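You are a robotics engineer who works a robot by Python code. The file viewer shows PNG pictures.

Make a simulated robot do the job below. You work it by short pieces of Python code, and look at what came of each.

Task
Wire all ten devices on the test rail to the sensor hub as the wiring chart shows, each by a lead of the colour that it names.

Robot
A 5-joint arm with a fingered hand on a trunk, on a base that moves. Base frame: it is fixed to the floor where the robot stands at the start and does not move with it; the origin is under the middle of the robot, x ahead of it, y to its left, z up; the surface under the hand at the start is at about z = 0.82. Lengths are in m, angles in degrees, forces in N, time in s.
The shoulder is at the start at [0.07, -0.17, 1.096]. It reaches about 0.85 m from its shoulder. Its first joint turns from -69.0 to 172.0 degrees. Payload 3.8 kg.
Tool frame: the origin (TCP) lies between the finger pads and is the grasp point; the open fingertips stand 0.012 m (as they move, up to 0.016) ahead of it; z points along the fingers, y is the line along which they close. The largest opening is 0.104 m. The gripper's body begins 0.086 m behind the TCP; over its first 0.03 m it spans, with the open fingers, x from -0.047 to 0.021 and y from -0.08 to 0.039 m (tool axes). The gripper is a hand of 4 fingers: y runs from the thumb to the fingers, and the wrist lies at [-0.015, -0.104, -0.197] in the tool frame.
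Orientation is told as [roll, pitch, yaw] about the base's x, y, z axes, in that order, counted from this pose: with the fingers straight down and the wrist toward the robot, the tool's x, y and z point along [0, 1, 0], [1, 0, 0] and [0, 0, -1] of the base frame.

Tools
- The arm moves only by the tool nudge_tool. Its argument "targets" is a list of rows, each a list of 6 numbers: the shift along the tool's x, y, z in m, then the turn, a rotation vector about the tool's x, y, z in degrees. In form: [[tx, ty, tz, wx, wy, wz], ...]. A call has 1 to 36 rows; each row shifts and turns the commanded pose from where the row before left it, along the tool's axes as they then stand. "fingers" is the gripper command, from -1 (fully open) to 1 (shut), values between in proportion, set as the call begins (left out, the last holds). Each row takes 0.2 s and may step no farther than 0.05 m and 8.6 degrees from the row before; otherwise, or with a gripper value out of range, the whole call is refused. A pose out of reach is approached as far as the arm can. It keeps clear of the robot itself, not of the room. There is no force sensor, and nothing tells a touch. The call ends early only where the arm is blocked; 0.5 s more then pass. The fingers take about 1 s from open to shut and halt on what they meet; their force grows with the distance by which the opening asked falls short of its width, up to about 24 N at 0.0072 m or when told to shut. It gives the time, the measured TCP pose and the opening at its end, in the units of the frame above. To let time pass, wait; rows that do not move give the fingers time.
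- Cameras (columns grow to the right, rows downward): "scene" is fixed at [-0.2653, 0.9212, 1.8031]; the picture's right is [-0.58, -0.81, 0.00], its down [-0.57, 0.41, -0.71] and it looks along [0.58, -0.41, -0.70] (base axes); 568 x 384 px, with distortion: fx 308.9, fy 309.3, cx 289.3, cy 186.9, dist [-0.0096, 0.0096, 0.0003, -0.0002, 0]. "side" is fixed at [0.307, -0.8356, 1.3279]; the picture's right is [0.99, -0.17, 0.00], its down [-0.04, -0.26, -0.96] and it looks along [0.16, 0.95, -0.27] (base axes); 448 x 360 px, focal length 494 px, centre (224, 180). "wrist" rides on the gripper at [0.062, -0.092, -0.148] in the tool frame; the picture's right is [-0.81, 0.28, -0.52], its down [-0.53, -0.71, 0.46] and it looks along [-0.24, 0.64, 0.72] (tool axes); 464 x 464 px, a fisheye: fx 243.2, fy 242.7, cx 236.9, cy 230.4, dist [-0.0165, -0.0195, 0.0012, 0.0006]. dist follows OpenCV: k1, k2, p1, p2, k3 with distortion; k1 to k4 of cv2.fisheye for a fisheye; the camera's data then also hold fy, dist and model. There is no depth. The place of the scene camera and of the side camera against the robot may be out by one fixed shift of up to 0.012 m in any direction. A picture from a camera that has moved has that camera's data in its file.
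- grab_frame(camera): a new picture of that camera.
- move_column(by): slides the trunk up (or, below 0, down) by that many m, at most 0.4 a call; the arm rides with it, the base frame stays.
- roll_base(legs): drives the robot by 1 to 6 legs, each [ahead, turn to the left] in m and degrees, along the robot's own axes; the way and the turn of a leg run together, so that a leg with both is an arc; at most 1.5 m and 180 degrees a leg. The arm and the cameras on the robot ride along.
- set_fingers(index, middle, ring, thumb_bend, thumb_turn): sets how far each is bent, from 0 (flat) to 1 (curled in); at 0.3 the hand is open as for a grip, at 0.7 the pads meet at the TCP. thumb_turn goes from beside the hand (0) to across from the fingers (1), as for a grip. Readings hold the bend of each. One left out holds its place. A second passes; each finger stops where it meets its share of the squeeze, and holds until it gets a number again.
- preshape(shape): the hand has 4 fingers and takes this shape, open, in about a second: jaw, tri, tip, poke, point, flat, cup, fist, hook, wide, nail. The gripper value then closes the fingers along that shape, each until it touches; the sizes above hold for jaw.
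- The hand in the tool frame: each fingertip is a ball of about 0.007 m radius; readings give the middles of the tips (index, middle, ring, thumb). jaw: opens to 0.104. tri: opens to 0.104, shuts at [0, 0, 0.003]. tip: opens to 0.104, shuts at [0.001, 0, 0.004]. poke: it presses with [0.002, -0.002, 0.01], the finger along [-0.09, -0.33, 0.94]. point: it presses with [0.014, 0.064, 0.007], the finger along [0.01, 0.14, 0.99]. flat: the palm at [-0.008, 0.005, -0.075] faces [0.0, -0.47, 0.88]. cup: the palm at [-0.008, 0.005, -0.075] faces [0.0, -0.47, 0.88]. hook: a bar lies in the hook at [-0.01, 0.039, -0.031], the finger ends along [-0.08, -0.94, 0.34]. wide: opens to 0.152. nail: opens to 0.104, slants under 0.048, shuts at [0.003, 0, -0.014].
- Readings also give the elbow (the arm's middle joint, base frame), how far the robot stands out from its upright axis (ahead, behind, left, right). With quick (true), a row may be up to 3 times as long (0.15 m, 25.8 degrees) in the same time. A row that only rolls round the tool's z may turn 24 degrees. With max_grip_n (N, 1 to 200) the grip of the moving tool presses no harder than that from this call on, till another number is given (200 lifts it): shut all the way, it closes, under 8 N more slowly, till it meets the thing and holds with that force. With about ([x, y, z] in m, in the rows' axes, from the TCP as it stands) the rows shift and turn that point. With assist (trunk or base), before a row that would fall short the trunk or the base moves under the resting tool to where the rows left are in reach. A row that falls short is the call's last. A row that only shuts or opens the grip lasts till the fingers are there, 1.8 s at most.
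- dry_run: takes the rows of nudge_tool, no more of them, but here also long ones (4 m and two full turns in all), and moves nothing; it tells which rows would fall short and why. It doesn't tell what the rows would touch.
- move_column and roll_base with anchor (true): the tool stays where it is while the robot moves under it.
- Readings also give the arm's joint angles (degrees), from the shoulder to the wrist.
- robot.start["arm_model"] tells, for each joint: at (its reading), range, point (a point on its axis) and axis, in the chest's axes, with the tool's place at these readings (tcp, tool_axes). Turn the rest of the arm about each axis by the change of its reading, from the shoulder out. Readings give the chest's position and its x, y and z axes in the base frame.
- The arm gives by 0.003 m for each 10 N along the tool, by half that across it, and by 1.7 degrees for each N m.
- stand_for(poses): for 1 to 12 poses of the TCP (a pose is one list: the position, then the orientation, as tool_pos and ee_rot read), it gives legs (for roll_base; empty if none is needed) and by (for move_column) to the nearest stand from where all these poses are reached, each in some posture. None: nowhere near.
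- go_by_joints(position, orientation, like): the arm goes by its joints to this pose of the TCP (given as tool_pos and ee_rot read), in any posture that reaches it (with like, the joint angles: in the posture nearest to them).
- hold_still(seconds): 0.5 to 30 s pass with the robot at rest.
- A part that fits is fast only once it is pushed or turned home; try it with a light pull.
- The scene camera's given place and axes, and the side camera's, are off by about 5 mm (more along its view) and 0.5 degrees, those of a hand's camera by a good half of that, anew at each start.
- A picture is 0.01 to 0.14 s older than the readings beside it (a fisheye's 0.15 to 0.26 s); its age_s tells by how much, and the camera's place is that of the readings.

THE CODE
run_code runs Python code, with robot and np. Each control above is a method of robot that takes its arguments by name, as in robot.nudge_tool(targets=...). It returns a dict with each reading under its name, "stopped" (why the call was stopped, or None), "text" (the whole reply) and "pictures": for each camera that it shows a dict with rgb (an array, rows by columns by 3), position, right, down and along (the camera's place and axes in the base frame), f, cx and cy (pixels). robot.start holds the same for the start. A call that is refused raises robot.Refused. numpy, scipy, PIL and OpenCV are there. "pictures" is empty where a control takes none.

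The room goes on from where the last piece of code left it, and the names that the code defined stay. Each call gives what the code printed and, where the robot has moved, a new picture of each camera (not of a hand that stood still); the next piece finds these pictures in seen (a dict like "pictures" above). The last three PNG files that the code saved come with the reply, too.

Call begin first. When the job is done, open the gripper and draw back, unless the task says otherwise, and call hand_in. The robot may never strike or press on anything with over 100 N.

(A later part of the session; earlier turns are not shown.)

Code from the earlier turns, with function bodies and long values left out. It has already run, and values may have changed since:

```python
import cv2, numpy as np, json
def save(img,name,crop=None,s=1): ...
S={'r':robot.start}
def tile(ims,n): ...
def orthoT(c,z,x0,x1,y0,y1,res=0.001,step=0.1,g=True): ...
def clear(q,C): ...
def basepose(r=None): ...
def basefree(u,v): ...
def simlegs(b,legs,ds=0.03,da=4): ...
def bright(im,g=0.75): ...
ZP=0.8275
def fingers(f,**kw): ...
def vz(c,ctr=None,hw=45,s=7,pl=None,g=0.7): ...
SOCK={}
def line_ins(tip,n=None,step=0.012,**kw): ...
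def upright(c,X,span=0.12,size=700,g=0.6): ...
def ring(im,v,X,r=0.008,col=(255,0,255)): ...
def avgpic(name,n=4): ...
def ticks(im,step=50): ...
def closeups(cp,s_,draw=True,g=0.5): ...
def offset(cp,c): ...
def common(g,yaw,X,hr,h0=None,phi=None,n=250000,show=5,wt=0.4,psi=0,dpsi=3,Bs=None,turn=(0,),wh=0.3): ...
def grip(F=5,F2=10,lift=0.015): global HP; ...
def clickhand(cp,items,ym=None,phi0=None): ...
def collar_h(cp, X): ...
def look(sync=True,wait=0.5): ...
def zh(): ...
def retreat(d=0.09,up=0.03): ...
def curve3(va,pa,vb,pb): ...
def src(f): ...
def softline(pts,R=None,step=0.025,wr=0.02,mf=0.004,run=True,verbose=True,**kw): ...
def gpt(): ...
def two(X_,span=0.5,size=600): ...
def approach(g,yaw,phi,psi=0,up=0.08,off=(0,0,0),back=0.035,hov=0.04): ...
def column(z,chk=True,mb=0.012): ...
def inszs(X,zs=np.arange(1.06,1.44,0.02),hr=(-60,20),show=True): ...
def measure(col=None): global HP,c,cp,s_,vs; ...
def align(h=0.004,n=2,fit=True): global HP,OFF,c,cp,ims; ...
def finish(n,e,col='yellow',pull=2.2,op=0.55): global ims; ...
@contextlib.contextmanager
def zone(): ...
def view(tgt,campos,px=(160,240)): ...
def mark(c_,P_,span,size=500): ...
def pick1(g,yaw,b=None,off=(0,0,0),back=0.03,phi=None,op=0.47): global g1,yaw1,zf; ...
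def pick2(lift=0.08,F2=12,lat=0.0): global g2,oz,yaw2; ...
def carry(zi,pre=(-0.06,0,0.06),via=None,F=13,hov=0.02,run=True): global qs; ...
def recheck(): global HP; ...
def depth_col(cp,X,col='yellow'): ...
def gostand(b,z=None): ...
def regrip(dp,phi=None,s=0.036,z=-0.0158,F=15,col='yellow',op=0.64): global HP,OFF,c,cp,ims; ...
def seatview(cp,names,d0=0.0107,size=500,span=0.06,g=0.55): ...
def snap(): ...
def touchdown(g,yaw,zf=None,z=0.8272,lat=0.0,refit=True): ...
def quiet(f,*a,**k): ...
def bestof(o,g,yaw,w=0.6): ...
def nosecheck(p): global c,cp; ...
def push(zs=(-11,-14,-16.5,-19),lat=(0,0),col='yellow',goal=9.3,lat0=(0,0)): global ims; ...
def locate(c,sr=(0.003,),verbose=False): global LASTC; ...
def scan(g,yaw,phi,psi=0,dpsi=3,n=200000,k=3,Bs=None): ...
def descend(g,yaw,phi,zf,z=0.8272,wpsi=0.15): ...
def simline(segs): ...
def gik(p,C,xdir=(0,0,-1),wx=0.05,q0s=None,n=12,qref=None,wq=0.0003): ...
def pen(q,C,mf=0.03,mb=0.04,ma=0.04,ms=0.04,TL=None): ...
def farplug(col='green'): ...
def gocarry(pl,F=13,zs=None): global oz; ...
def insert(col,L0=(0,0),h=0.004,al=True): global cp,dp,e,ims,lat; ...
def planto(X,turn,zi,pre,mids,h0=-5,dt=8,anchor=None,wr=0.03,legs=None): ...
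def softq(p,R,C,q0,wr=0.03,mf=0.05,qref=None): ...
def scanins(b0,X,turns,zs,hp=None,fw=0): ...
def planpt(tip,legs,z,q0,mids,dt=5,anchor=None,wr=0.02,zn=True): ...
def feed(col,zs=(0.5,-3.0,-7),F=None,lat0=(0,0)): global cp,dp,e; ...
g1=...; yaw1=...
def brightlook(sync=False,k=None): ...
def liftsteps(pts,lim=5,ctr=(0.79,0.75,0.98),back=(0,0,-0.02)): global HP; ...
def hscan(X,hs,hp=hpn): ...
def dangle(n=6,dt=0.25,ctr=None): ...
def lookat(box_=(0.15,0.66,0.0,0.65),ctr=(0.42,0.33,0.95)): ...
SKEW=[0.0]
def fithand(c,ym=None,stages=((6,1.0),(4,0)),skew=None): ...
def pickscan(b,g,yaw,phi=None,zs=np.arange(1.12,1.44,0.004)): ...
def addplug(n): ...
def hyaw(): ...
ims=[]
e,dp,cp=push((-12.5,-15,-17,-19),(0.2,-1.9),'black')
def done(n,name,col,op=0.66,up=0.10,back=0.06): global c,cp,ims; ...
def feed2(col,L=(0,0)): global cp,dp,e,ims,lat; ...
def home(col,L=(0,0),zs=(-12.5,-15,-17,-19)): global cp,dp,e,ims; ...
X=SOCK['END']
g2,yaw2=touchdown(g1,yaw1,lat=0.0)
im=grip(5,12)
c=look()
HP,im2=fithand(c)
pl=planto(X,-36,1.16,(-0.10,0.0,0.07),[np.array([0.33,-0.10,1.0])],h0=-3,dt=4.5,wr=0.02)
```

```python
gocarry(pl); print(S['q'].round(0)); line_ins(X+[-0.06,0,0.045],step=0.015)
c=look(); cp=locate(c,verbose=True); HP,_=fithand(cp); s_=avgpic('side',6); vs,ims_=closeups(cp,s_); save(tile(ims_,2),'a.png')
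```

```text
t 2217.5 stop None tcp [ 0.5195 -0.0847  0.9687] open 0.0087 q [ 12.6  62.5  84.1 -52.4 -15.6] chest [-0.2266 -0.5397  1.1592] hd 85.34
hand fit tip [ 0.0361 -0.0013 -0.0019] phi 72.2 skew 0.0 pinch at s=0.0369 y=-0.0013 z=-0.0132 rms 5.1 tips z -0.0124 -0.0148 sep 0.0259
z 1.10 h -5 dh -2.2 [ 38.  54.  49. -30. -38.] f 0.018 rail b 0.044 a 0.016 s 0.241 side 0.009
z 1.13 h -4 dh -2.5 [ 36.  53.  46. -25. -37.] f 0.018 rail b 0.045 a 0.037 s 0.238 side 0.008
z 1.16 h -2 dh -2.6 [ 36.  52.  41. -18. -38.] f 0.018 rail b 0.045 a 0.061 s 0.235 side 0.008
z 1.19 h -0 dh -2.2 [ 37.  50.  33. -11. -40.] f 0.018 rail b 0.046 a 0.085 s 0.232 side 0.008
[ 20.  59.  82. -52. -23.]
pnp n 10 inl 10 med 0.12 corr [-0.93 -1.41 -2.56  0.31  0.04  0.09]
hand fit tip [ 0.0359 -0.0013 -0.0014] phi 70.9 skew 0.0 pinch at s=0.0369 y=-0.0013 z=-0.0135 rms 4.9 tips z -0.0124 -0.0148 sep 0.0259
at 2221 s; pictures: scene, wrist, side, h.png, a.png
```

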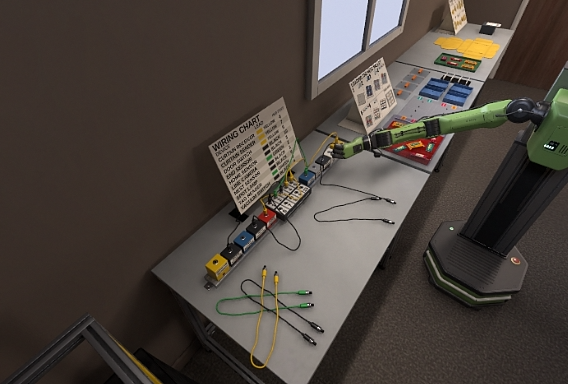

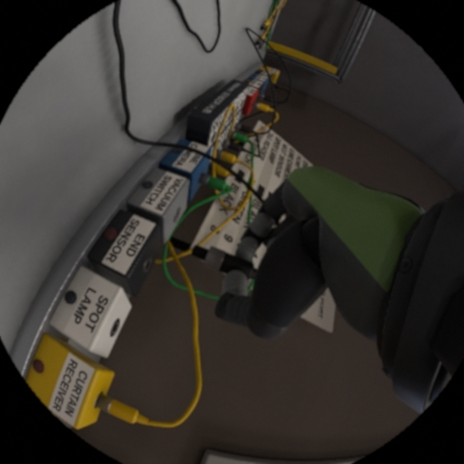

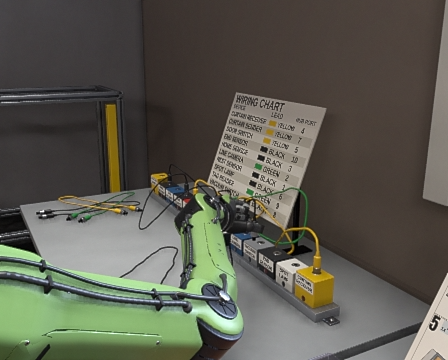

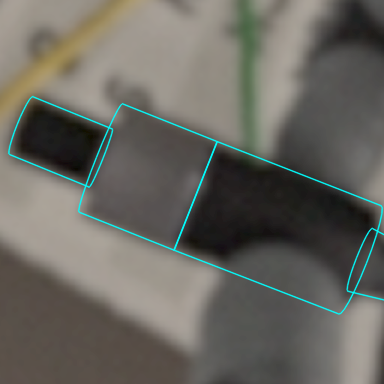

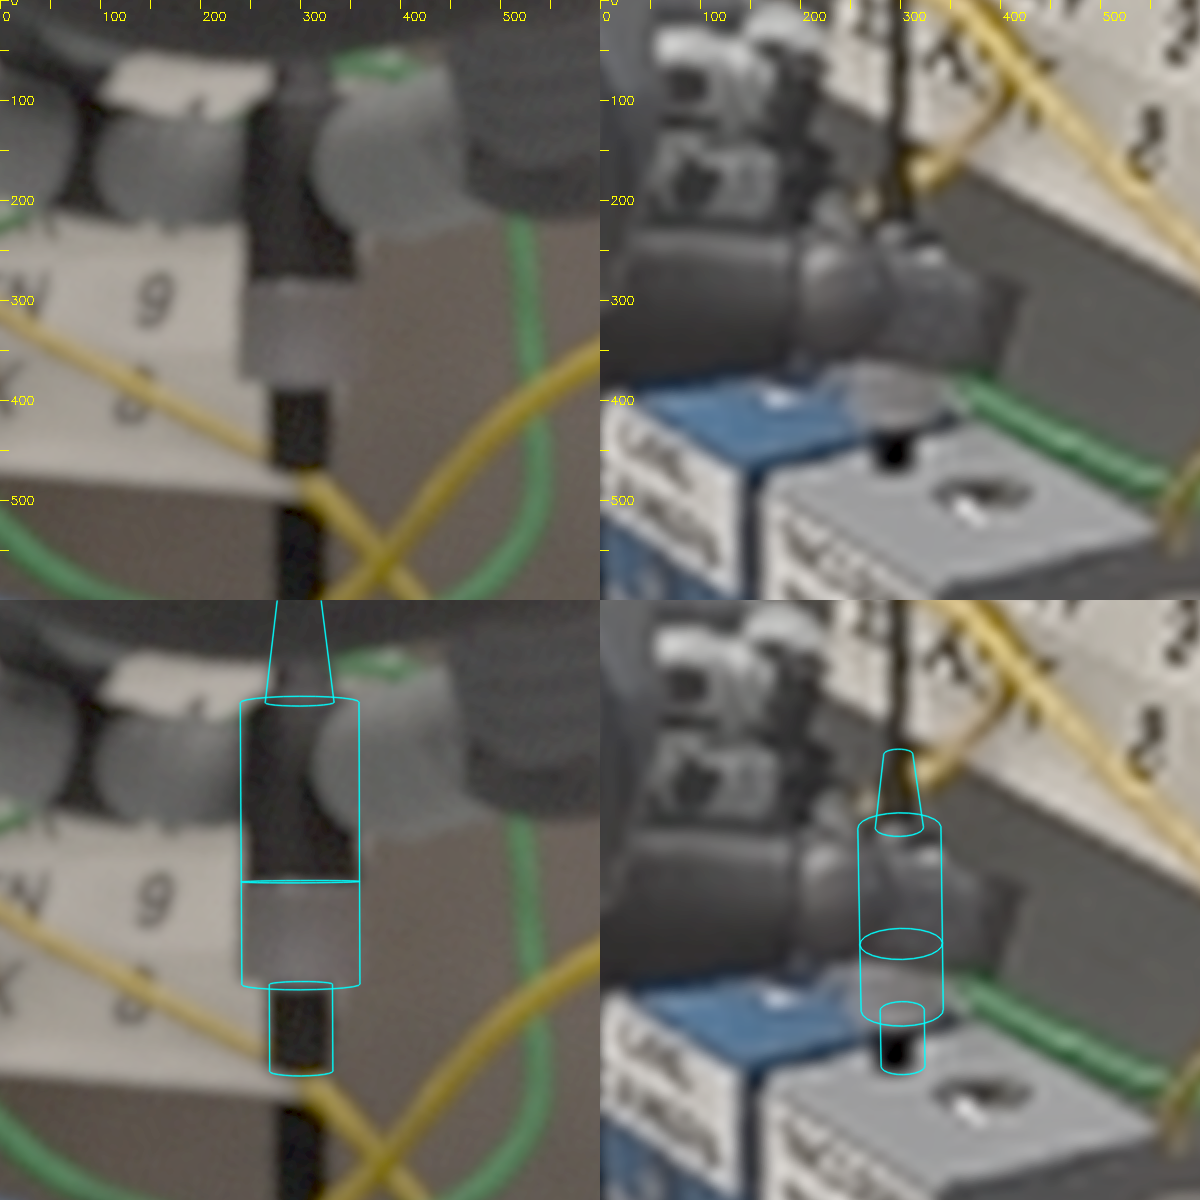

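```python
HP=clickhand(cp,[(vs[0],np.array([300.,470]),(301,190),0.0003),(vs[1],np.array([295.,470]),(298,170),0.0005)]); OFF=offset(cp,c)
line_ins(X+[-0.015,0,0.025]-OFF); line_ins(X+[0,0,0.012]-OFF); c=look(False); cp=locate(c,verbose=True)
e=align(0.004,3,fit=False); print(hyaw())
save(np.vstack([np.hstack(ims),cv2.resize(nosecheck((0,0,3.5)),(1152,576))]),'a.png')
```

```text
tip [ 0.0362 -0.0024 -0.0034] phi 73.0 skew -1.0 pinch at s=0.0368 y=-0.0018 z=-0.0142 res [-0.1  0.1 -0.3  0.2 -0.2  0.2 -0.6 -0.4  0.1  0.1]
pnp n 11 inl 10 med 0.15 corr [ 0.47 -1.1  -2.24  0.25  0.03  0.12]
tip err [0.1 0.3 4.2] d [ 0.001  0.003 -1.   ] OFF [ 0.4 -0.4 -2.7]
-1.2479903635922196
hand [-0.  -0.   3.2]
wrist right [ 0.51 -0.86]; side right [ 0.82 -0.57];
at 2226 s; pictures: scene, wrist, side, a.png
```

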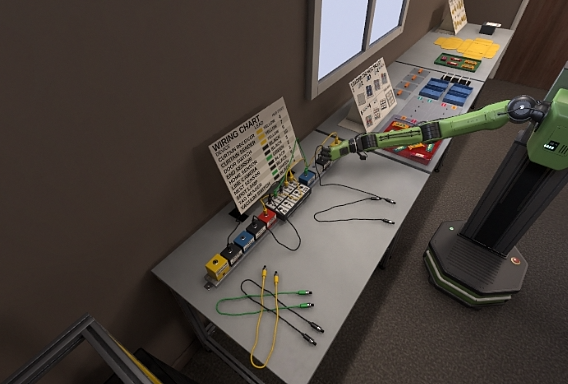

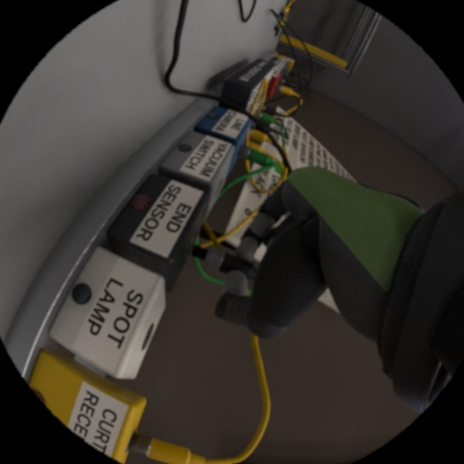

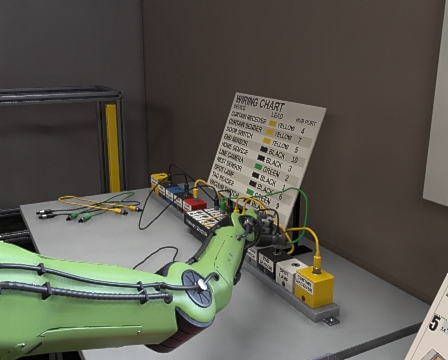

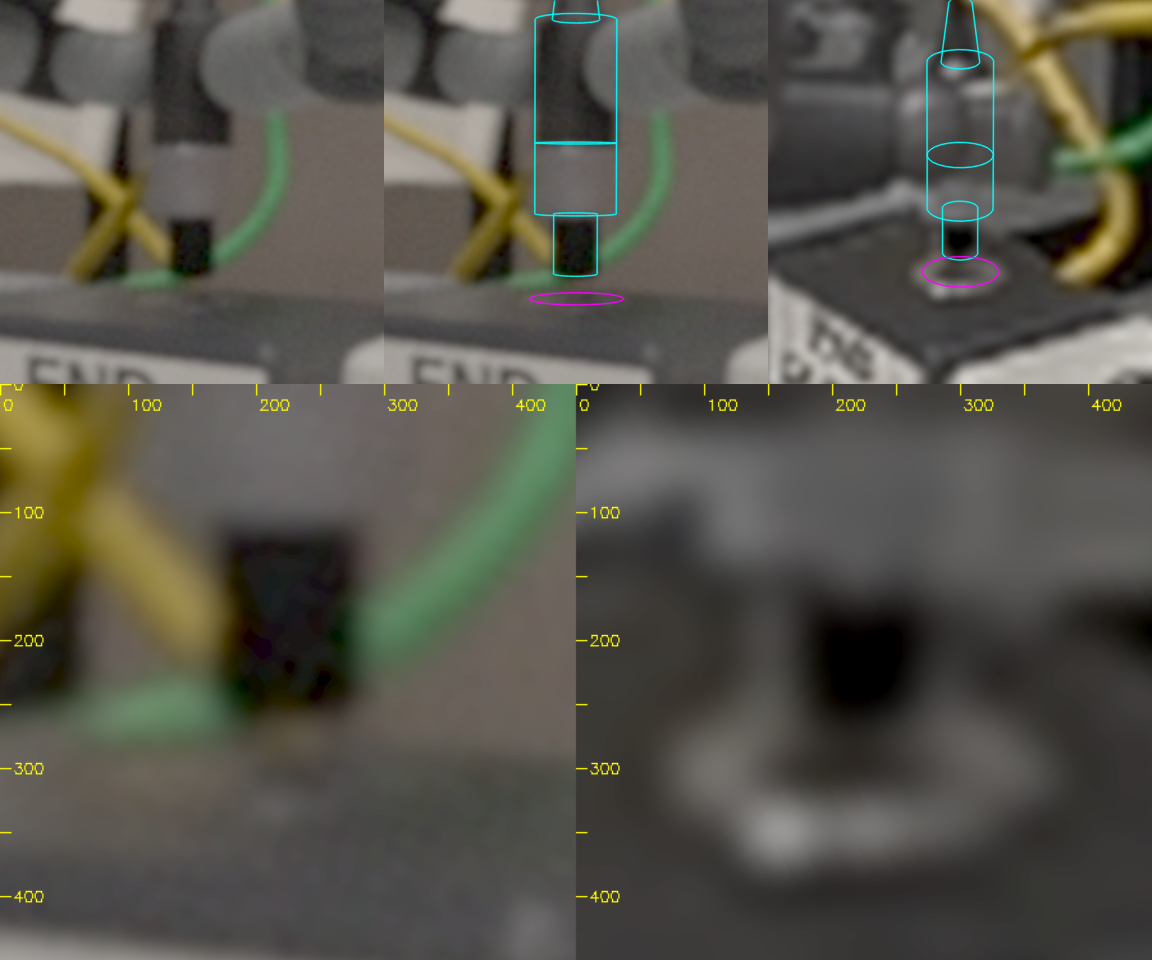

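```python
feed2('black')
ft=np.array(S['r']['fingertips'])
if dp>4.5 and abs(ft[0,0]-ft[3,0])<0.004: home('black')
```

```text
in (np.float64(0.0), np.float64(0.0), 0.5) hand [-0.  -0.3  0.8] depth -0.5 open 0.0088 [0.004, 0.0117, -0.0124] [0.0044, -0.0142, -0.0148]
in (np.float64(0.0), np.float64(0.0), -3) hand [-0.8 -0.4 -1.7] depth 1.8 open 0.0088 [0.004, 0.0117, -0.0124] [0.0044, -0.0142, -0.0148]
in (0.4, -0.3, -6.5) hand [-0.7 -0.2 -4.2] depth 3.4 open 0.0083 [0.0027, 0.0114, -0.013] [0.0043, -0.0126, -0.0161]
in (0.7, -0.7, -9.5) hand [-0.2 -0.3 -6.2] depth 5.2 open 0.0083 [0.0027, 0.0114, -0.013] [0.0043, -0.0126, -0.0161]
push (0.8, -1.0, -12.5) hand [-0.8 -0.3 -7.3] depth 5.9 open 0.0082 [0.0027, 0.0114, -0.013] [0.0033, -0.0127, -0.016]
push (1.3, -0.8, -15) hand [-0.9  0.5 -8.5] depth 6.7 open 0.0082 [0.0027, 0.0114, -0.013] [0.0033, -0.0127, -0.016]
push (1.9, -1.0, -17) hand [-1.1  0.2 -9.6] depth 7.1 open 0.0083 [0.0027, 0.0114, -0.013] [0.0022, -0.0122, -0.0163]
push (2.5, -1.2, -19) hand [  0.8   0.4 -13.2] depth 10.8 open 0.0082 [0.0027, 0.0114, -0.013] [0.0027, -0.0131, -0.0157]
at 2235 s; pictures: scene, wrist, side, a.png
```

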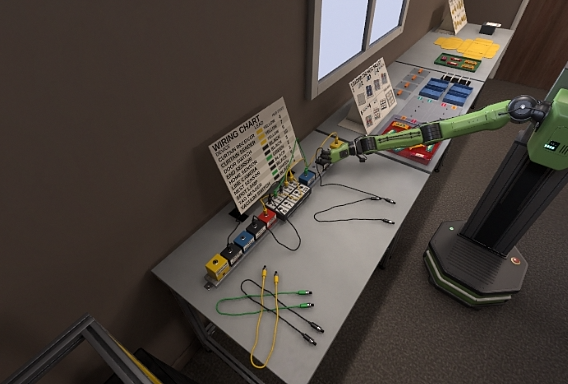

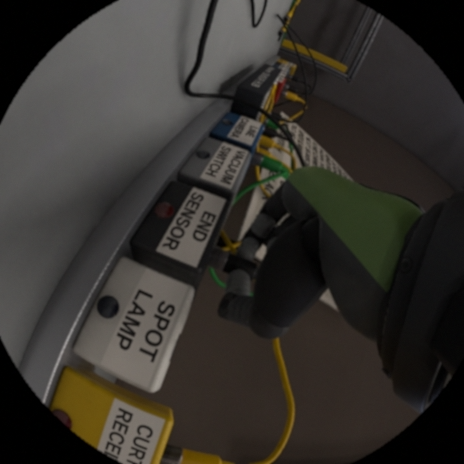

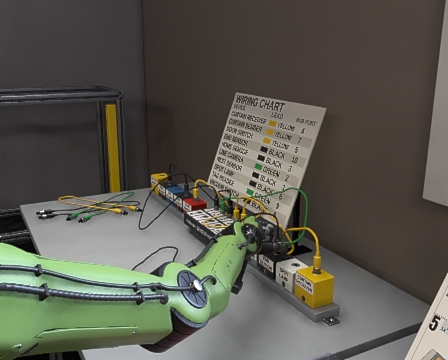

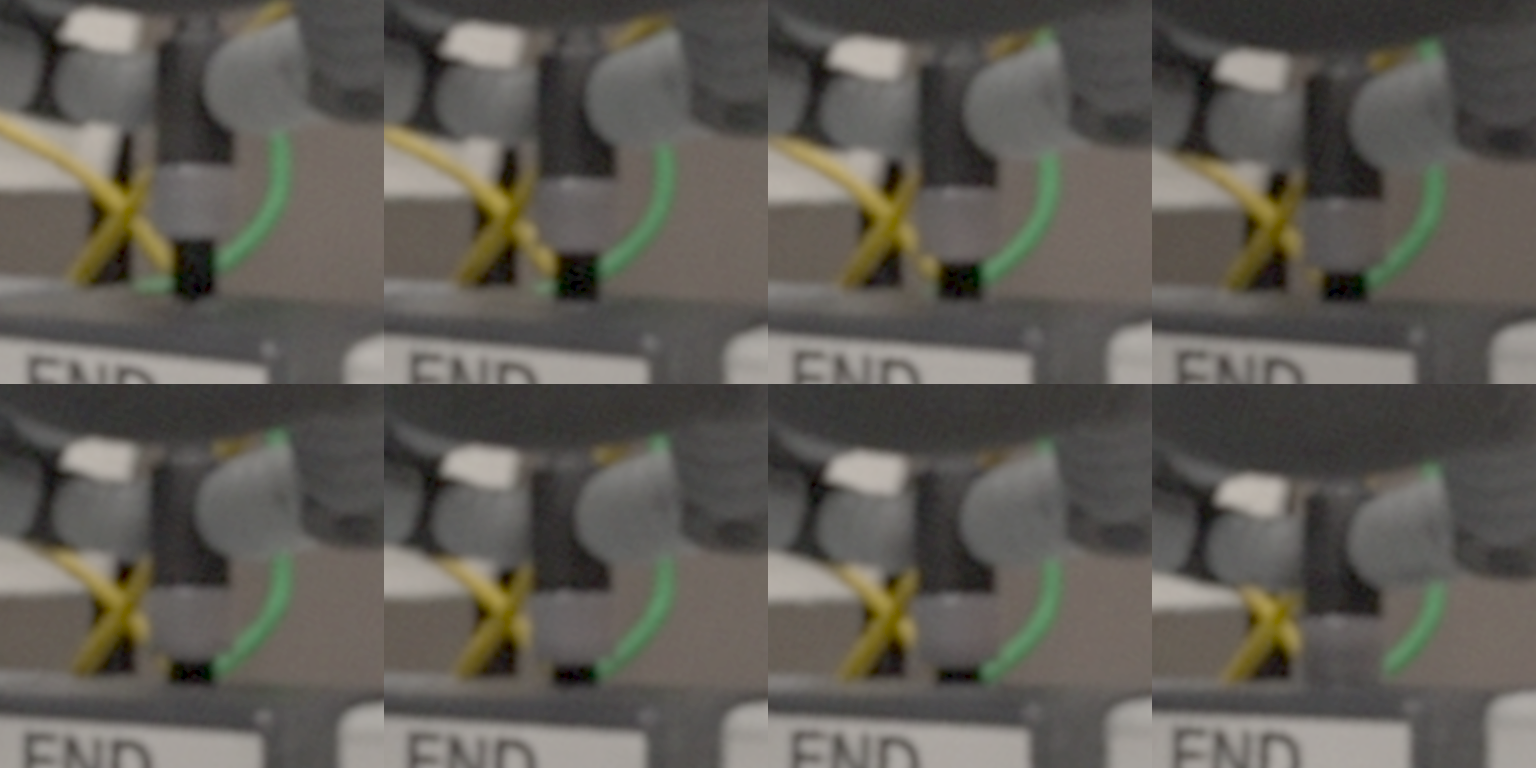

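```python
done('END','black R','black',op=0.62,up=0.2,back=0.07)
s=avgpic('scene',4); save(bright(orthoT(s,0.826,0.12,0.66,-0.3,0.35,0.0007),0.8),'b.png')
```

```text
pull (0, 0, np.float64(-9.8)) hand [  0.7   0.4 -10.2] depth 10.6 open 0.0077 [0.0056, 0.0099, -0.013] [0.0054, -0.014, -0.0151]
open 0.0197 tips [[0.0016, 0.0177, -0.0129], [-0.0083, -0.0043, -0.0467]] [0.0033, -0.0181, -0.015]
depth open 10.5
softline end [ 16.  58.  71. -34. -20.] [ 0.529 -0.061  0.93 ] x [-0.32  0.01 -0.95] z [ 0.95  0.05 -0.32] clear 0.049 self 0.236 f 0.054
final depth 11.2
at 2247 s; pictures: scene, wrist, side, a.png, b.png
```

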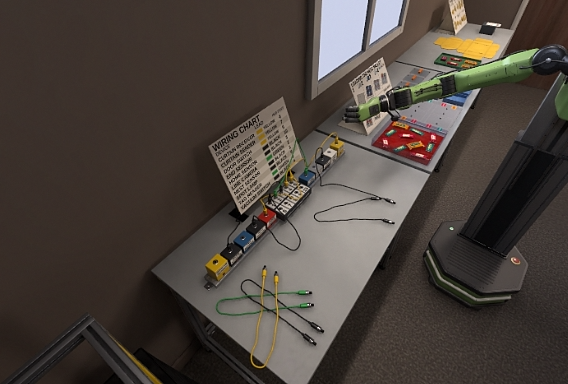

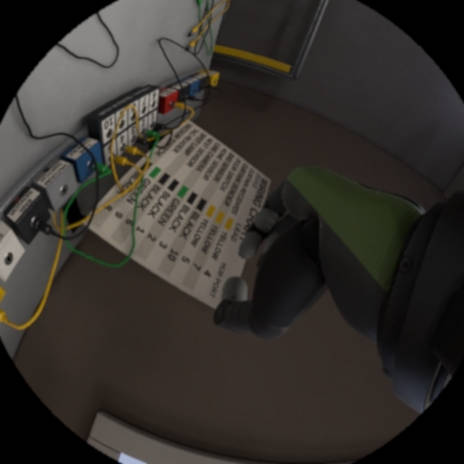

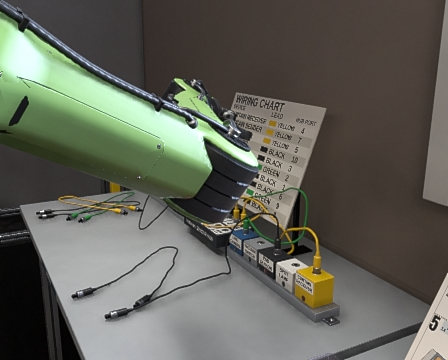

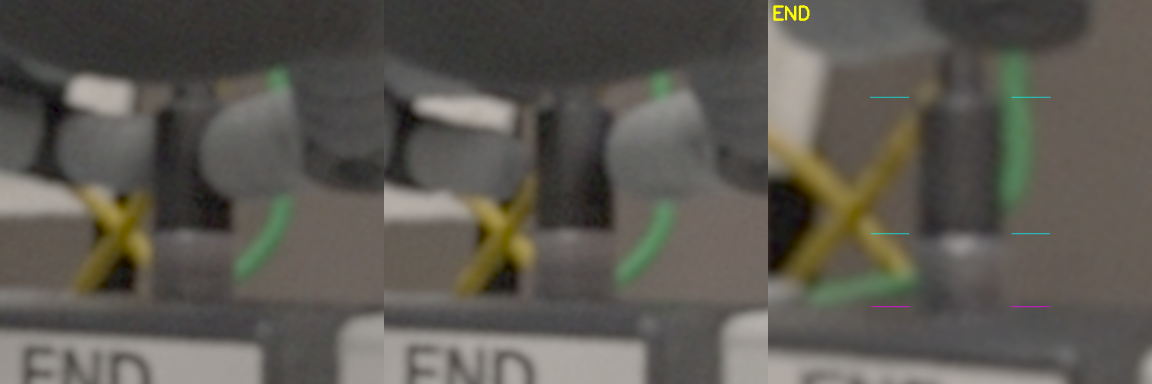

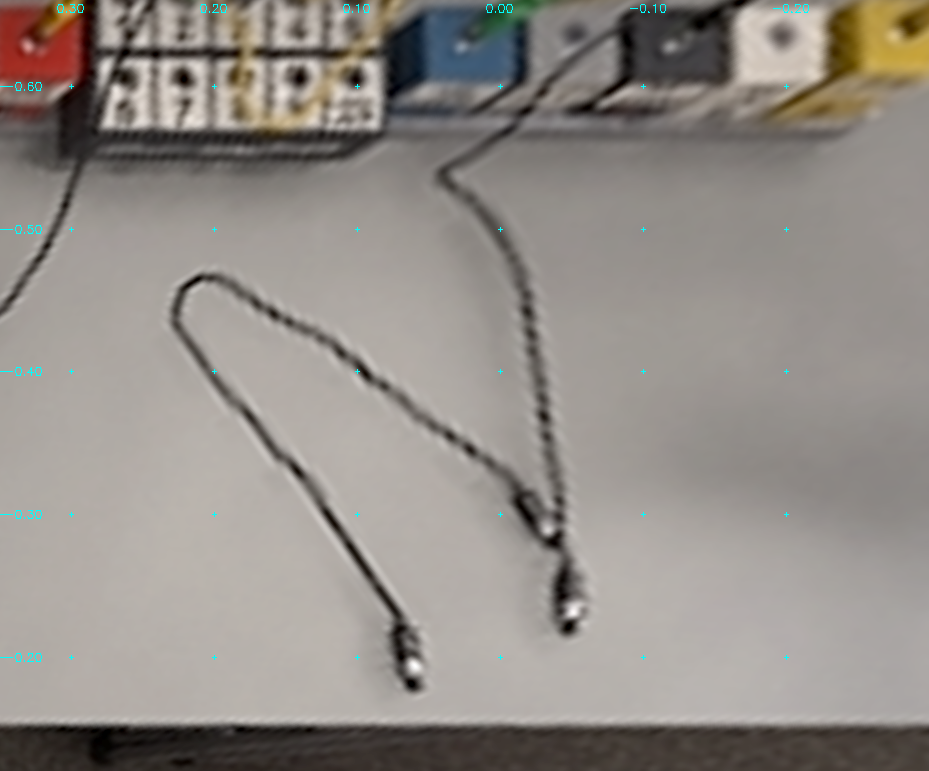

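```python
X=SOCK[10]; g=np.array([0.251,-0.048,ZP]); yaw=183
o=quiet(common,g,yaw,X,(-30,22),0,wt=0.1,turn=(0,-15,-30,-45),n=600000,wh=0.1,dpsi=2,show=30); b=bestof(o,g,yaw,w=1.0); print(basepose())
```

```text
base [ -0.19  -0.41 119.89   1.38] psi 0.3 [-48.  51.  48.  43.  87.] | turn -30 z 1.12 h -0 dh -2.5 [ 37.  52.  46. -26. -31.] s -24.2 sens 4.4
base [ -0.19  -0.44 120.04   1.37] psi 0.8 [-48.  54.  51.  41.  90.] | turn -15 z 1.08 h -9 dh -4.7 [ 17.  72.  45. -34.  -2.] s -22.6 sens 3.9
base [ -0.21  -0.41 112.56   1.35] psi 0.4 [-51.  60.  59.  38.  90.] | turn -15 z 1.08 h -7 dh -3.1 [ 30.  64.  46. -32. -19.] s -22.4 sens 4.1
[-0.2254 -0.5393 85.3387  1.3598]
at 2247 s; pictures: none, as the robot has not moved
```

```python
b=pickscan(np.array([-0.205,-0.41,115.]),g,yaw); print(basefree(*b[:2]))
pick1(g,yaw,b); print(basepose())
```

```text
[ -0.2   -0.41 115.  ] z 1.360 psi -0.3 [-50.  56.  54.  41.  88.] jm 16
0.018233177356083263
legs [[0.0, -4.306], [0.131, 0.0], [0.0, 33.967]] clear 0.228 free 0.019 end [ -0.2053  -0.4111 115.    ]
t 2255.8 stop None tcp [-0.0614  0.1171  1.0902] open 0.0197 q [-35.2  70.5 125.1 -40.2  90.6] chest [-0.2055 -0.4104  1.4605] hd 114.78
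open 0.0275 tips [[0.0012, 0.0205, -0.0128], [-0.0083, -0.0043, -0.0467]] [0.0024, -0.0219, -0.0156]
z 1.360 psi -0.5 [-50.  57.  54.  41.  88.]
plug [  0.2546  -0.0488 181.2391] rms 8.9
shift [ 3.6 -0.8  0. ] -1.8 hover q [-39.  51.  37.  55.  80.] pick q [-50.  57.  55.  40.  90.] [ 0.8 -0.   0. ] {'f': -0.0, 'b': 0.043, 'a': 0.12, 's': 0.238}
[ -0.2048  -0.4104 114.7354   1.4006]
at 2262 s; pictures: scene, wrist, side, p.png
```

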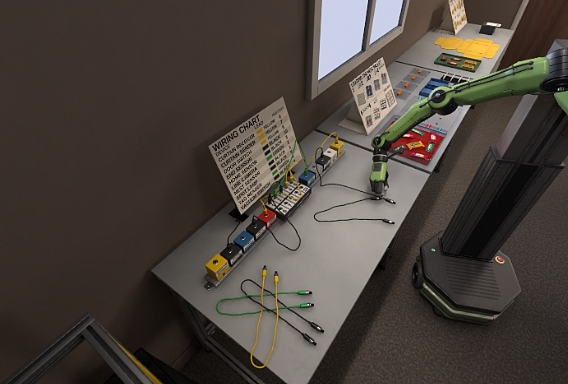

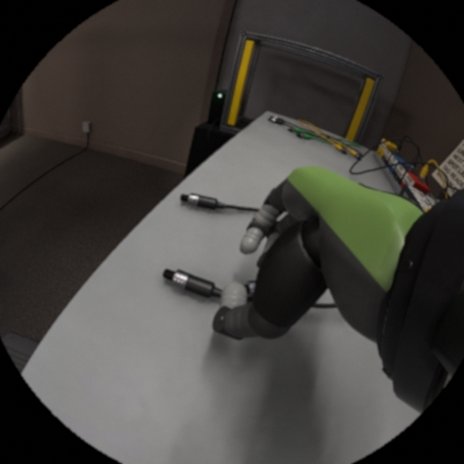

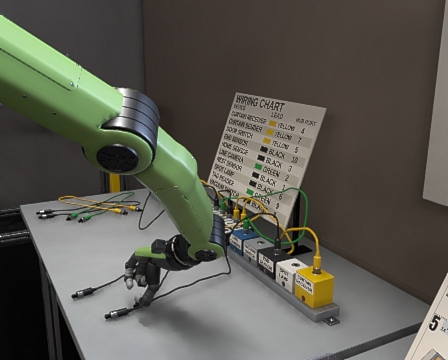

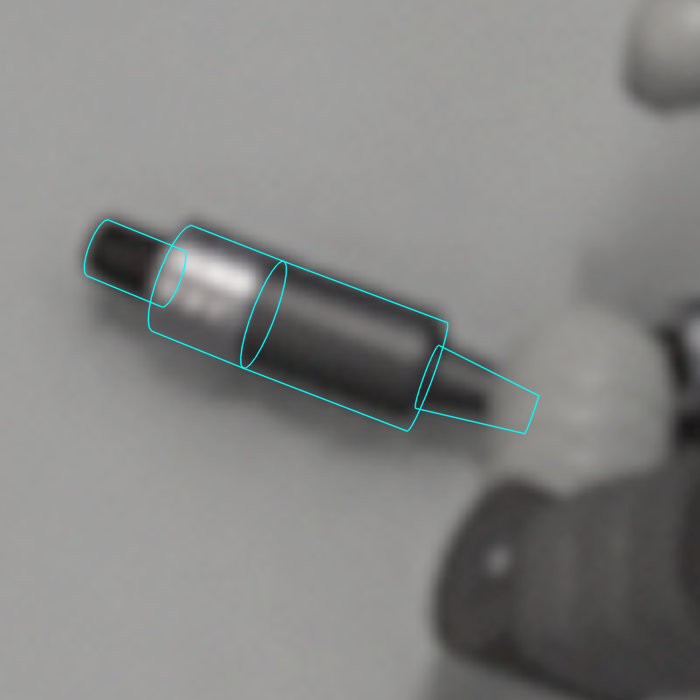

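```python
pick2(0.07)
b0=basepose(); e_=simlegs(b0,[[0,-20],[0.2,0]])[-1]; print(e_); scanins(e_,X,(-10,-20,-30),(1.14,1.2,1.26))
```

```text
z 1.364 psi -0.8 [-48.  56.  53.  41.  88.]
refit [-0.5  2.5] 4.4 rms 10.3
e [-2.2  0.8 -0.8]
stopped None tips [0.8291 0.83  ] lag [0.1 6.2 4.1]
open 0.01 tips [[0.0032, 0.0109, -0.0127], [-0.0082, -0.004, -0.0529]] [0.003, -0.0132, -0.0157]
hand fit tip [ 0.035  -0.0012 -0.0045] phi 76.7 skew 0.0 pinch at s=0.0349 y=-0.0011 z=-0.0126 rms 9.1 tips z -0.0133 -0.0157 sep 0.0241
opening 0.0089
hand fit tip [ 0.0351 -0.0012 -0.0051] phi 77.8 skew 0.0 pinch at s=0.0349 y=-0.0011 z=-0.0124 rms 9.3 tips z -0.0133 -0.0157 sep 0.0241
0.0089
[-0.2224 -0.2108 94.7354]
-20 1.14 h 6 dh -6.2 [  7.  60.  74. -20. -21.] f 0.0050 rail b 0.029 a 0.088
-20 1.2 h 11 dh -2.3 [  9.  54.  64.  -6. -27.] f 0.0050 rail b 0.029 a 0.088
-20 1.26 h 11 dh -0.2 [ 14.  47.  50.   5. -35.] f 0.0051 rail b 0.029 a 0.088
-30 1.14 h -1 dh -2.2 [ 28.  38.  70. -27. -48.] f 0.0051 rail b 0.029 a 0.035
-30 1.2 h 2 dh -1.8 [ 27.  36.  61. -15. -50.] f 0.0051 rail b 0.029 a 0.083
-30 1.26 h 4 dh -1.0 [ 29.  33.  46.  -2. -53.] f 0.0051 rail b 0.029 a 0.088
at 2273 s; pictures: scene, wrist, side, a.png
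```

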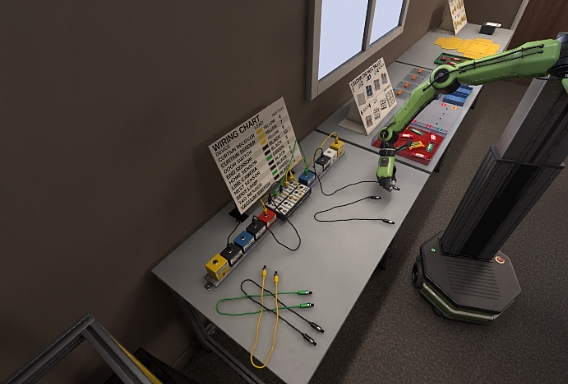

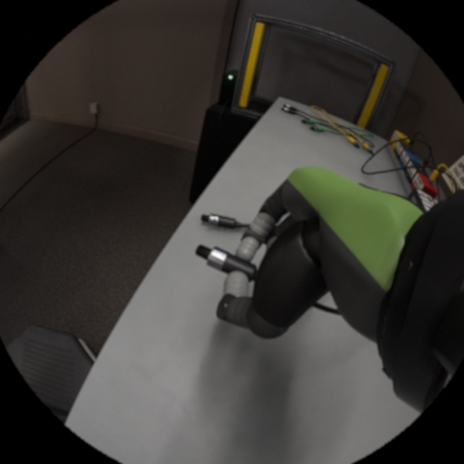

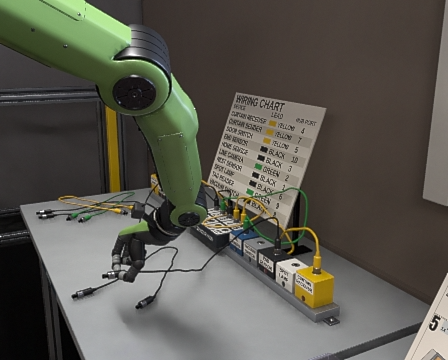

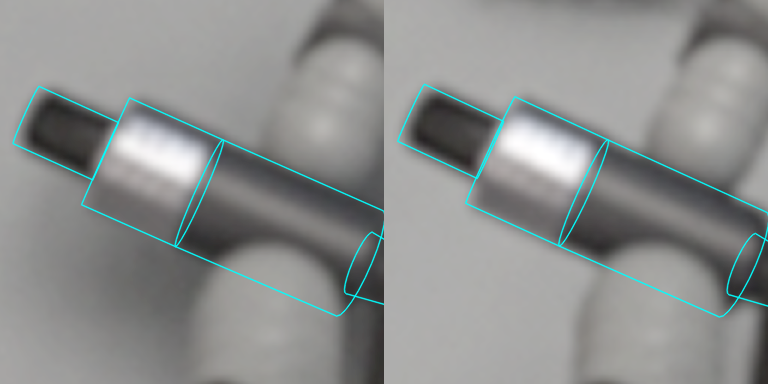

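```python
SKEW[0]=3; HP,_=fithand(look()); EEX=SOCK['END']+[0,0,0.051]
pl=planto(X,0,1.20,(-0.09,0.0,0.08),[np.array([0.30,0.0,1.0]),np.array([0.40,0.1,1.02])],h0=0,dt=7,wr=0.02,legs=[[0,-20],[0.2,0],[0,-30]],anchor=EEX)
```

```text
hand fit tip [ 0.034   0.0007 -0.0024] phi 72.9 skew 3.0 pinch at s=0.0345 y=-0.0011 z=-0.0125 rms 8.5 tips z -0.0133 -0.0157 sep 0.0241
h [-1.1326] [ 29.  35.  62. -24. -50.]
end q [ 21.  38.  96. -51. -45.] [0.501 0.143 0.984]
0 [ 0.   -6.67] z 1.42 [-48.  60.  56.  42.  81.] [ 0.24 -0.01  0.92] [ 0.28 -0.06  0.89] rot 8 d [-1.  -0.1  0.1] clr 0.080
1 [ 0.   -6.67] z 1.40 [-45.  67.  61.  44.  70.] [0.25 0.01 0.94] [ 0.3  -0.04  0.91] rot 22 d [-1.  -0.3 -0.1] clr 0.085
2 [ 0.   -6.67] z 1.37 [-39.  71.  66.  43.  59.] [0.26 0.04 0.96] [ 0.31 -0.02  0.94] rot 35 d [-0.9 -0.3 -0.3] clr 0.100
3 [0.1 0. ] z 1.35 [-39.  76.  64.  53.  49.] [ 0.31 -0.01  0.97] [0.3  0.09 0.95] rot 47 d [-0.8 -0.4 -0.4] clr 0.117
4 [0.1 0. ] z 1.32 [-44.  78.  52.  71.  40.] [0.34 0.03 0.96] [0.33 0.13 0.94] rot 59 d [-0.7 -0.6 -0.4] clr 0.082
5 [ 0. -6.] z 1.30 [-31.  71. 109. -84.   8.] [0.37 0.13 0.98] [0.41 0.07 0.95] rot 51 d [-0.1 -0.4 -0.9] clr 0.061
6 [ 0. -6.] z 1.27 [-19.  69. 110. -77.  -3.] [0.4  0.16 1.  ] [0.43 0.09 0.97] rot 38 d [-0.1 -0.3 -0.9] clr 0.115
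7 [ 0. -6.] z 1.25 [ -9.  65. 108. -65. -14.] [0.42 0.17 1.01] [0.46 0.11 0.98] rot 27 d [-0.  -0.2 -1. ] clr 0.110
8 [ 0. -6.] z 1.22 [  1.  57. 105. -55. -26.] [0.44 0.18 1.  ] [0.48 0.11 0.98] rot 17 d [ 0.  -0.1 -1. ] clr 0.086
9 [ 0. -6.] z 1.20 [ 14.  45.  99. -50. -39.] [0.47 0.18 1.  ] [0.51 0.1  0.98] rot 6 d [ 0. -0. -1.] clr 0.061
steps 10 worst 0.061 last 0.061 dq [ 7. -6. -4. -0. -7.] box [ 0.24 -0.06  0.88] [0.51 0.21 1.01]
max dist to anchor 0.369
at 2274 s; pictures: scene, wrist, side
```

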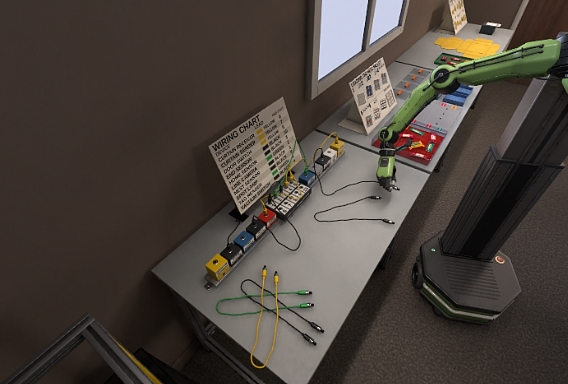

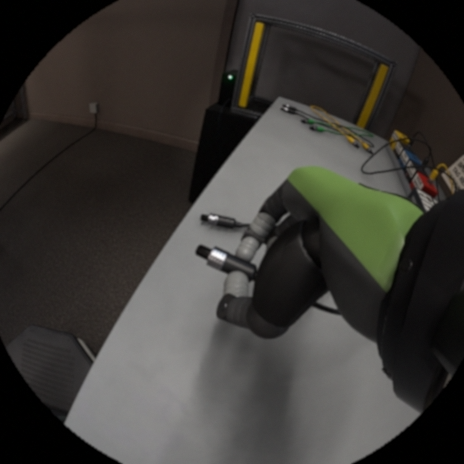

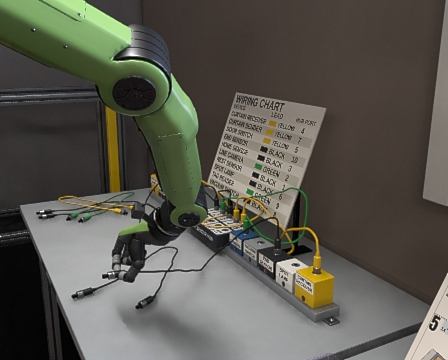

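```python
gocarry(pl); print(S['q'].round(0)); line_ins(X+[-0.045,0,0.045],step=0.015)
c=look(); cp=locate(c,verbose=True); HP,_=fithand(cp); s_=avgpic('side',6); vs,ims_=closeups(cp,s_); save(tile(ims_,2),'a.png')
```

```text
t 2313.1 stop None tcp [0.5052 0.1052 0.976 ] open 0.0087 q [ 14.1  44.5  99.4 -50.6 -38.9] chest [-0.2216 -0.2124  1.2002] hd 64.86
hand fit tip [ 0.0355 -0.0001 -0.0061] phi 77.4 skew 3.0 pinch at s=0.0354 y=-0.0020 z=-0.0138 rms 8.2 tips z -0.0121 -0.0155 sep 0.0252
z 1.14 h -1 dh -2.1 [ 29.  38.  70. -29. -51.] f 0.007 rail b 0.032 a 0.035 s 0.190 side 0.010
z 1.17 h 1 dh -2.0 [ 28.  37.  66. -23. -52.] f 0.007 rail b 0.032 a 0.059 s 0.186 side 0.010
z 1.20 h 2 dh -1.8 [ 27.  36.  61. -17. -53.] f 0.007 rail b 0.032 a 0.084 s 0.181 side 0.010
z 1.23 h 3 dh -1.5 [ 28.  34.  55. -11. -54.] f 0.007 rail b 0.032 a 0.091 s 0.177 side 0.010
z 1.26 h 4 dh -1.0 [ 29.  33.  47.  -4. -56.] f 0.007 rail b 0.032 a 0.091 s 0.174 side 0.009
[ 21.  38.  96. -51. -45.]
pnp n 19 inl 16 med 0.09 corr [-0.5  -0.06 -2.02 -0.01 -0.14 -0.03]
hand fit tip [ 0.0355 -0.0001 -0.006 ] phi 77.2 skew 3.0 pinch at s=0.0355 y=-0.0020 z=-0.0139 rms 9.1 tips z -0.0121 -0.0155 sep 0.0252
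at 2316 s; pictures: scene, wrist, side, h.png, a.png
```

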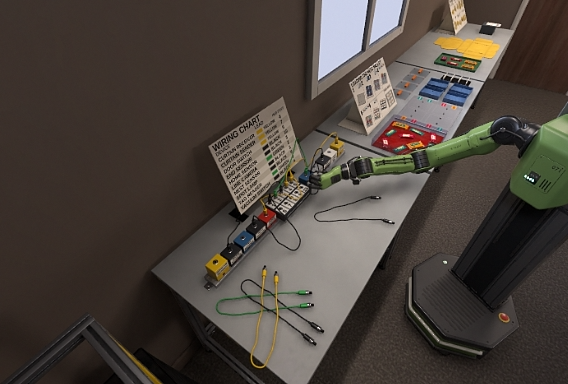

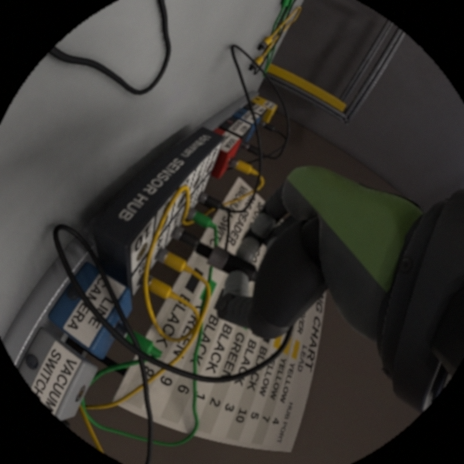

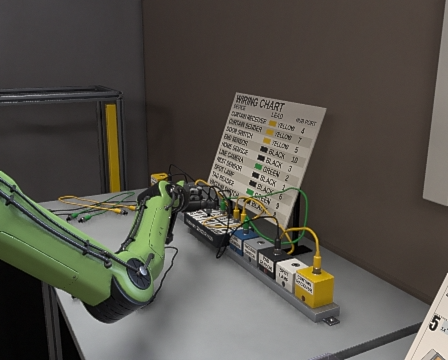

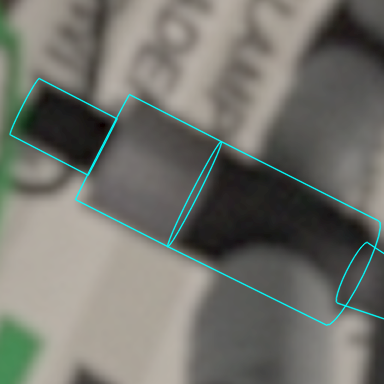

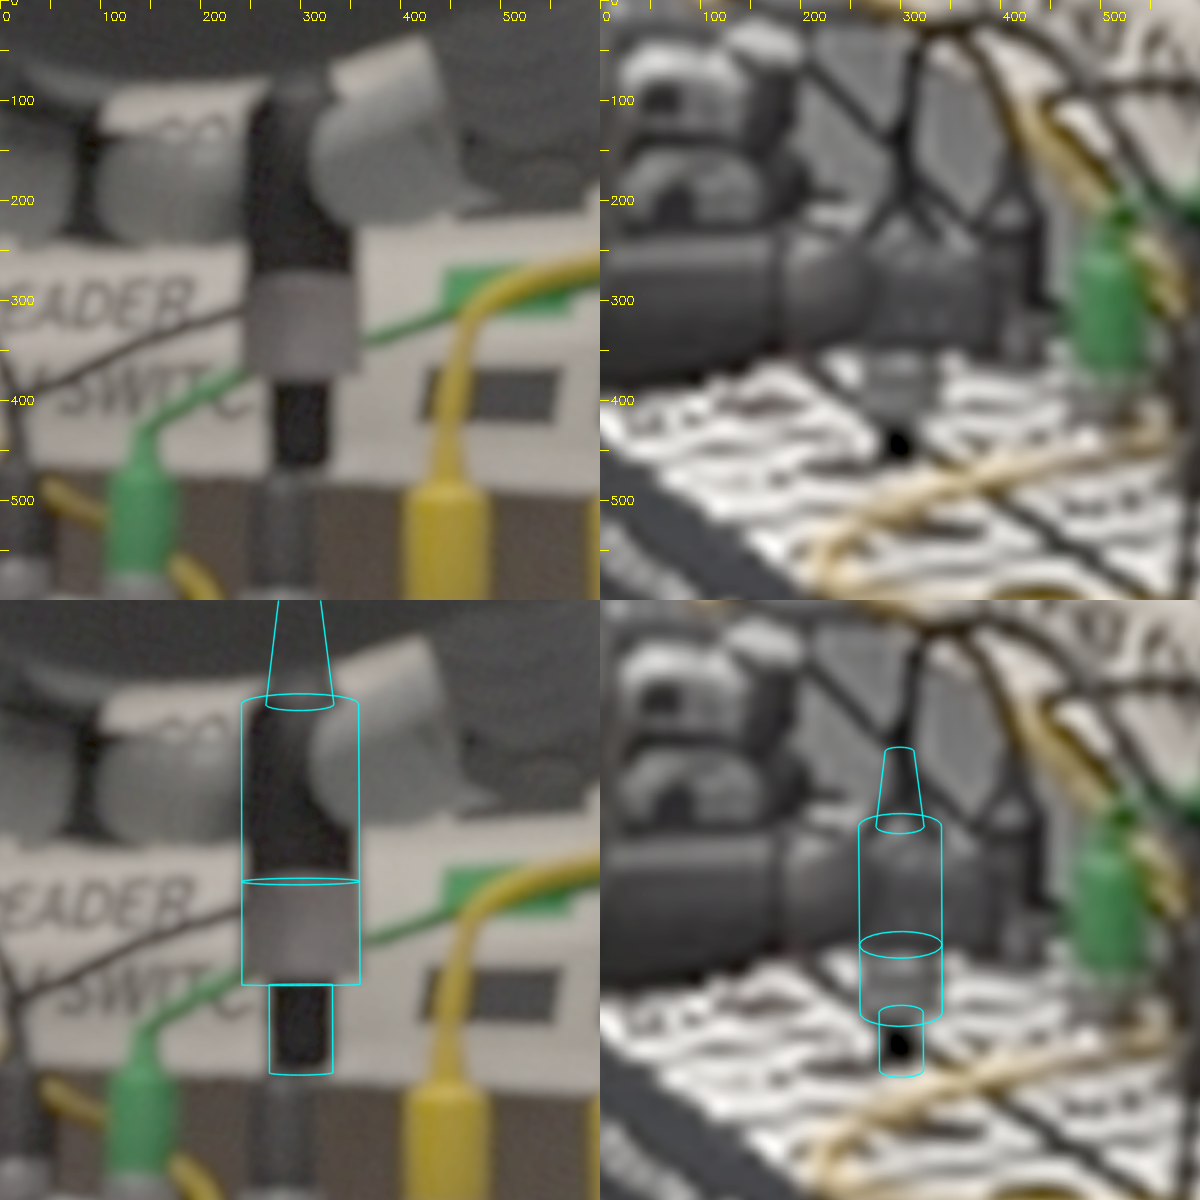

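```python
HP=clickhand(cp,[(vs[0],np.array([301.,463]),(301,190),0.0003),(vs[1],np.array([299.,464]),(302,170),0.0005)]); OFF=offset(cp,c)
line_ins(X+[-0.012,0,0.025]-OFF); line_ins(X+[0,0,0.012]-OFF); c=look(False); cp=locate(c,verbose=True)
e=align(0.004,3,fit=False); print(hyaw(),clear(S['q'],S['C']))
save(np.vstack([np.hstack(ims),cv2.resize(nosecheck((0,0,3.5)),(1152,576))]),'a.png')
```

```text
tip [ 0.0346 -0.0009 -0.0071] phi 79.1 skew 1.7 pinch at s=0.0343 y=-0.0019 z=-0.0136 res [ 0.2 -0.  -0.2 -0.2  0.1  0.1  0.1  0.7  0.1  0.2]
pnp n 14 inl 12 med 0.24 corr [-0.06  0.56 -1.56  0.02 -0.12 -0.04]
tip err [ 0.1 -1.2  3.5] d [ 0.001 -0.001 -1.   ] OFF [-0.4  1.1 -1.6]
tip err [0.2 0.7 4. ] d [ 0.002 -0.001 -1.   ] OFF [-0.3 -0.1 -2.1]
tip err [-0.2 -0.2  3.9] d [ 0.001 -0.001 -1.   ] OFF [-0.1  0.6 -2.1]
2.558171712304735 {'f': (np.float64(0.0210252008729666), 'rail'), 'b': (np.float64(0.040153397496496115), 'table'), 'a': (np.float64(0.08502188991048387), 'table'), 's': np.float64(0.18334276406131517)}
hand [ 0.2 -0.2  3.8]
wrist right [ 0.58 -0.81]; side right [ 0.88 -0.47];
at 2323 s; pictures: scene, wrist, side, a.png
```

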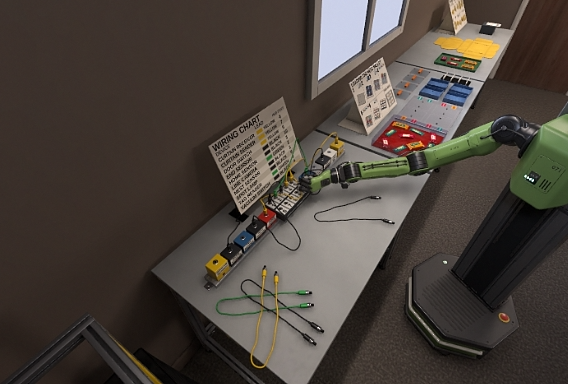

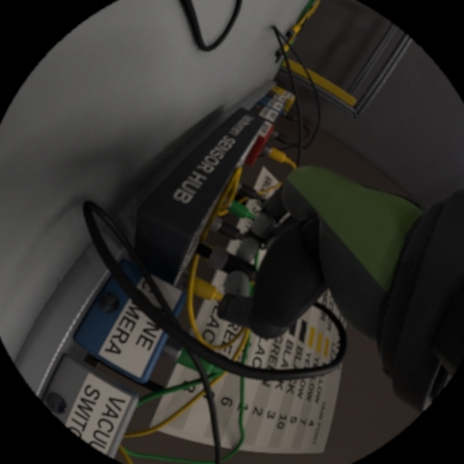

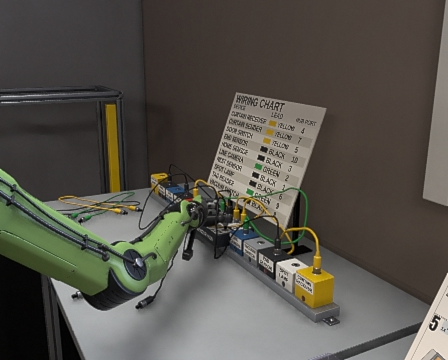

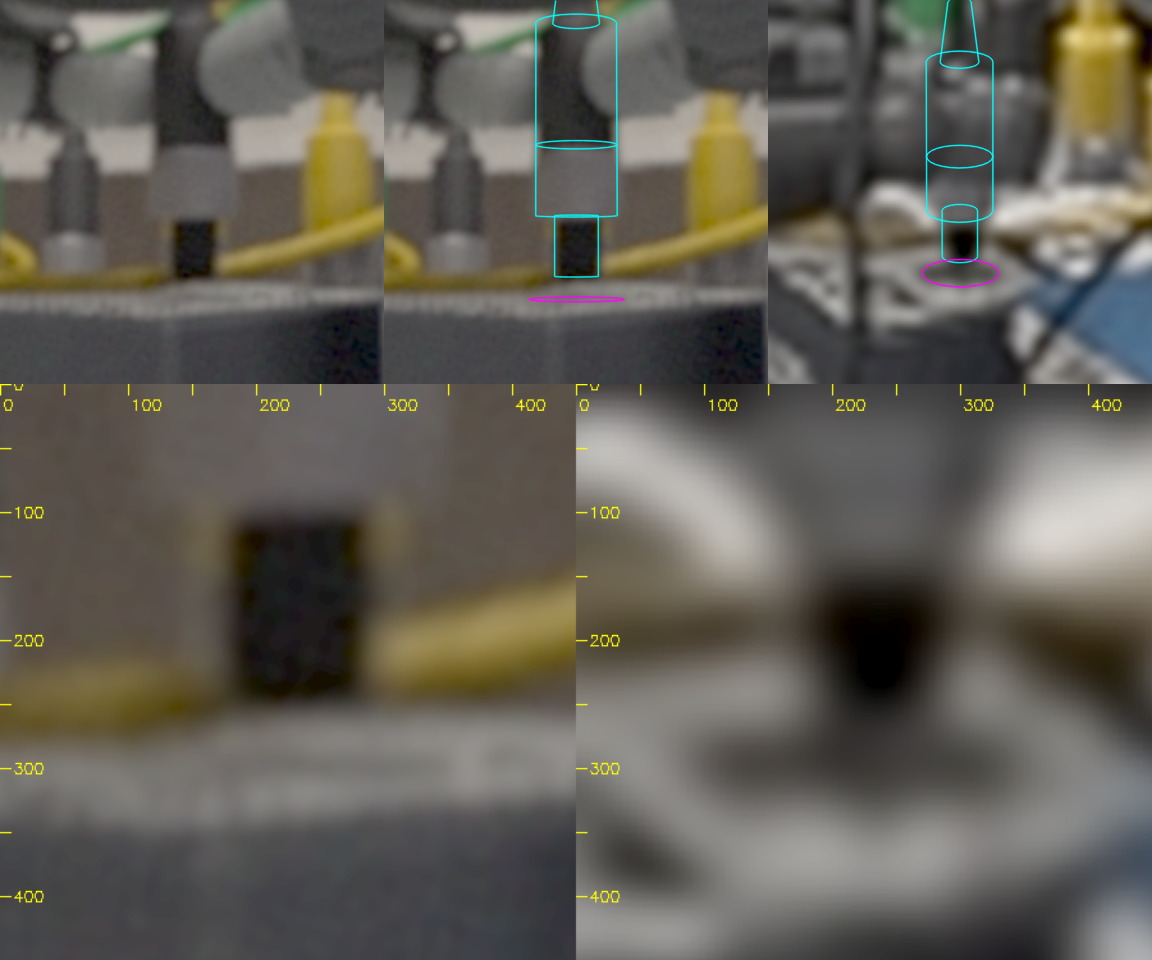

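```python
im=nosecheck((-1.0,0.2,2.5)); s_=avgpic('side',10); v=upright(s_,X+[0,0,0.003],0.045,450,0.9); ring(v['rgb'],v,X)
save(np.hstack([im,ticks(v['rgb'])]),'a.png')
```

```text
hand [-1.   0.   2.4]
wrist right [ 0.58 -0.81]; side right [ 0.88 -0.47];
at 2324 s; pictures: scene, wrist, side, a.png
```

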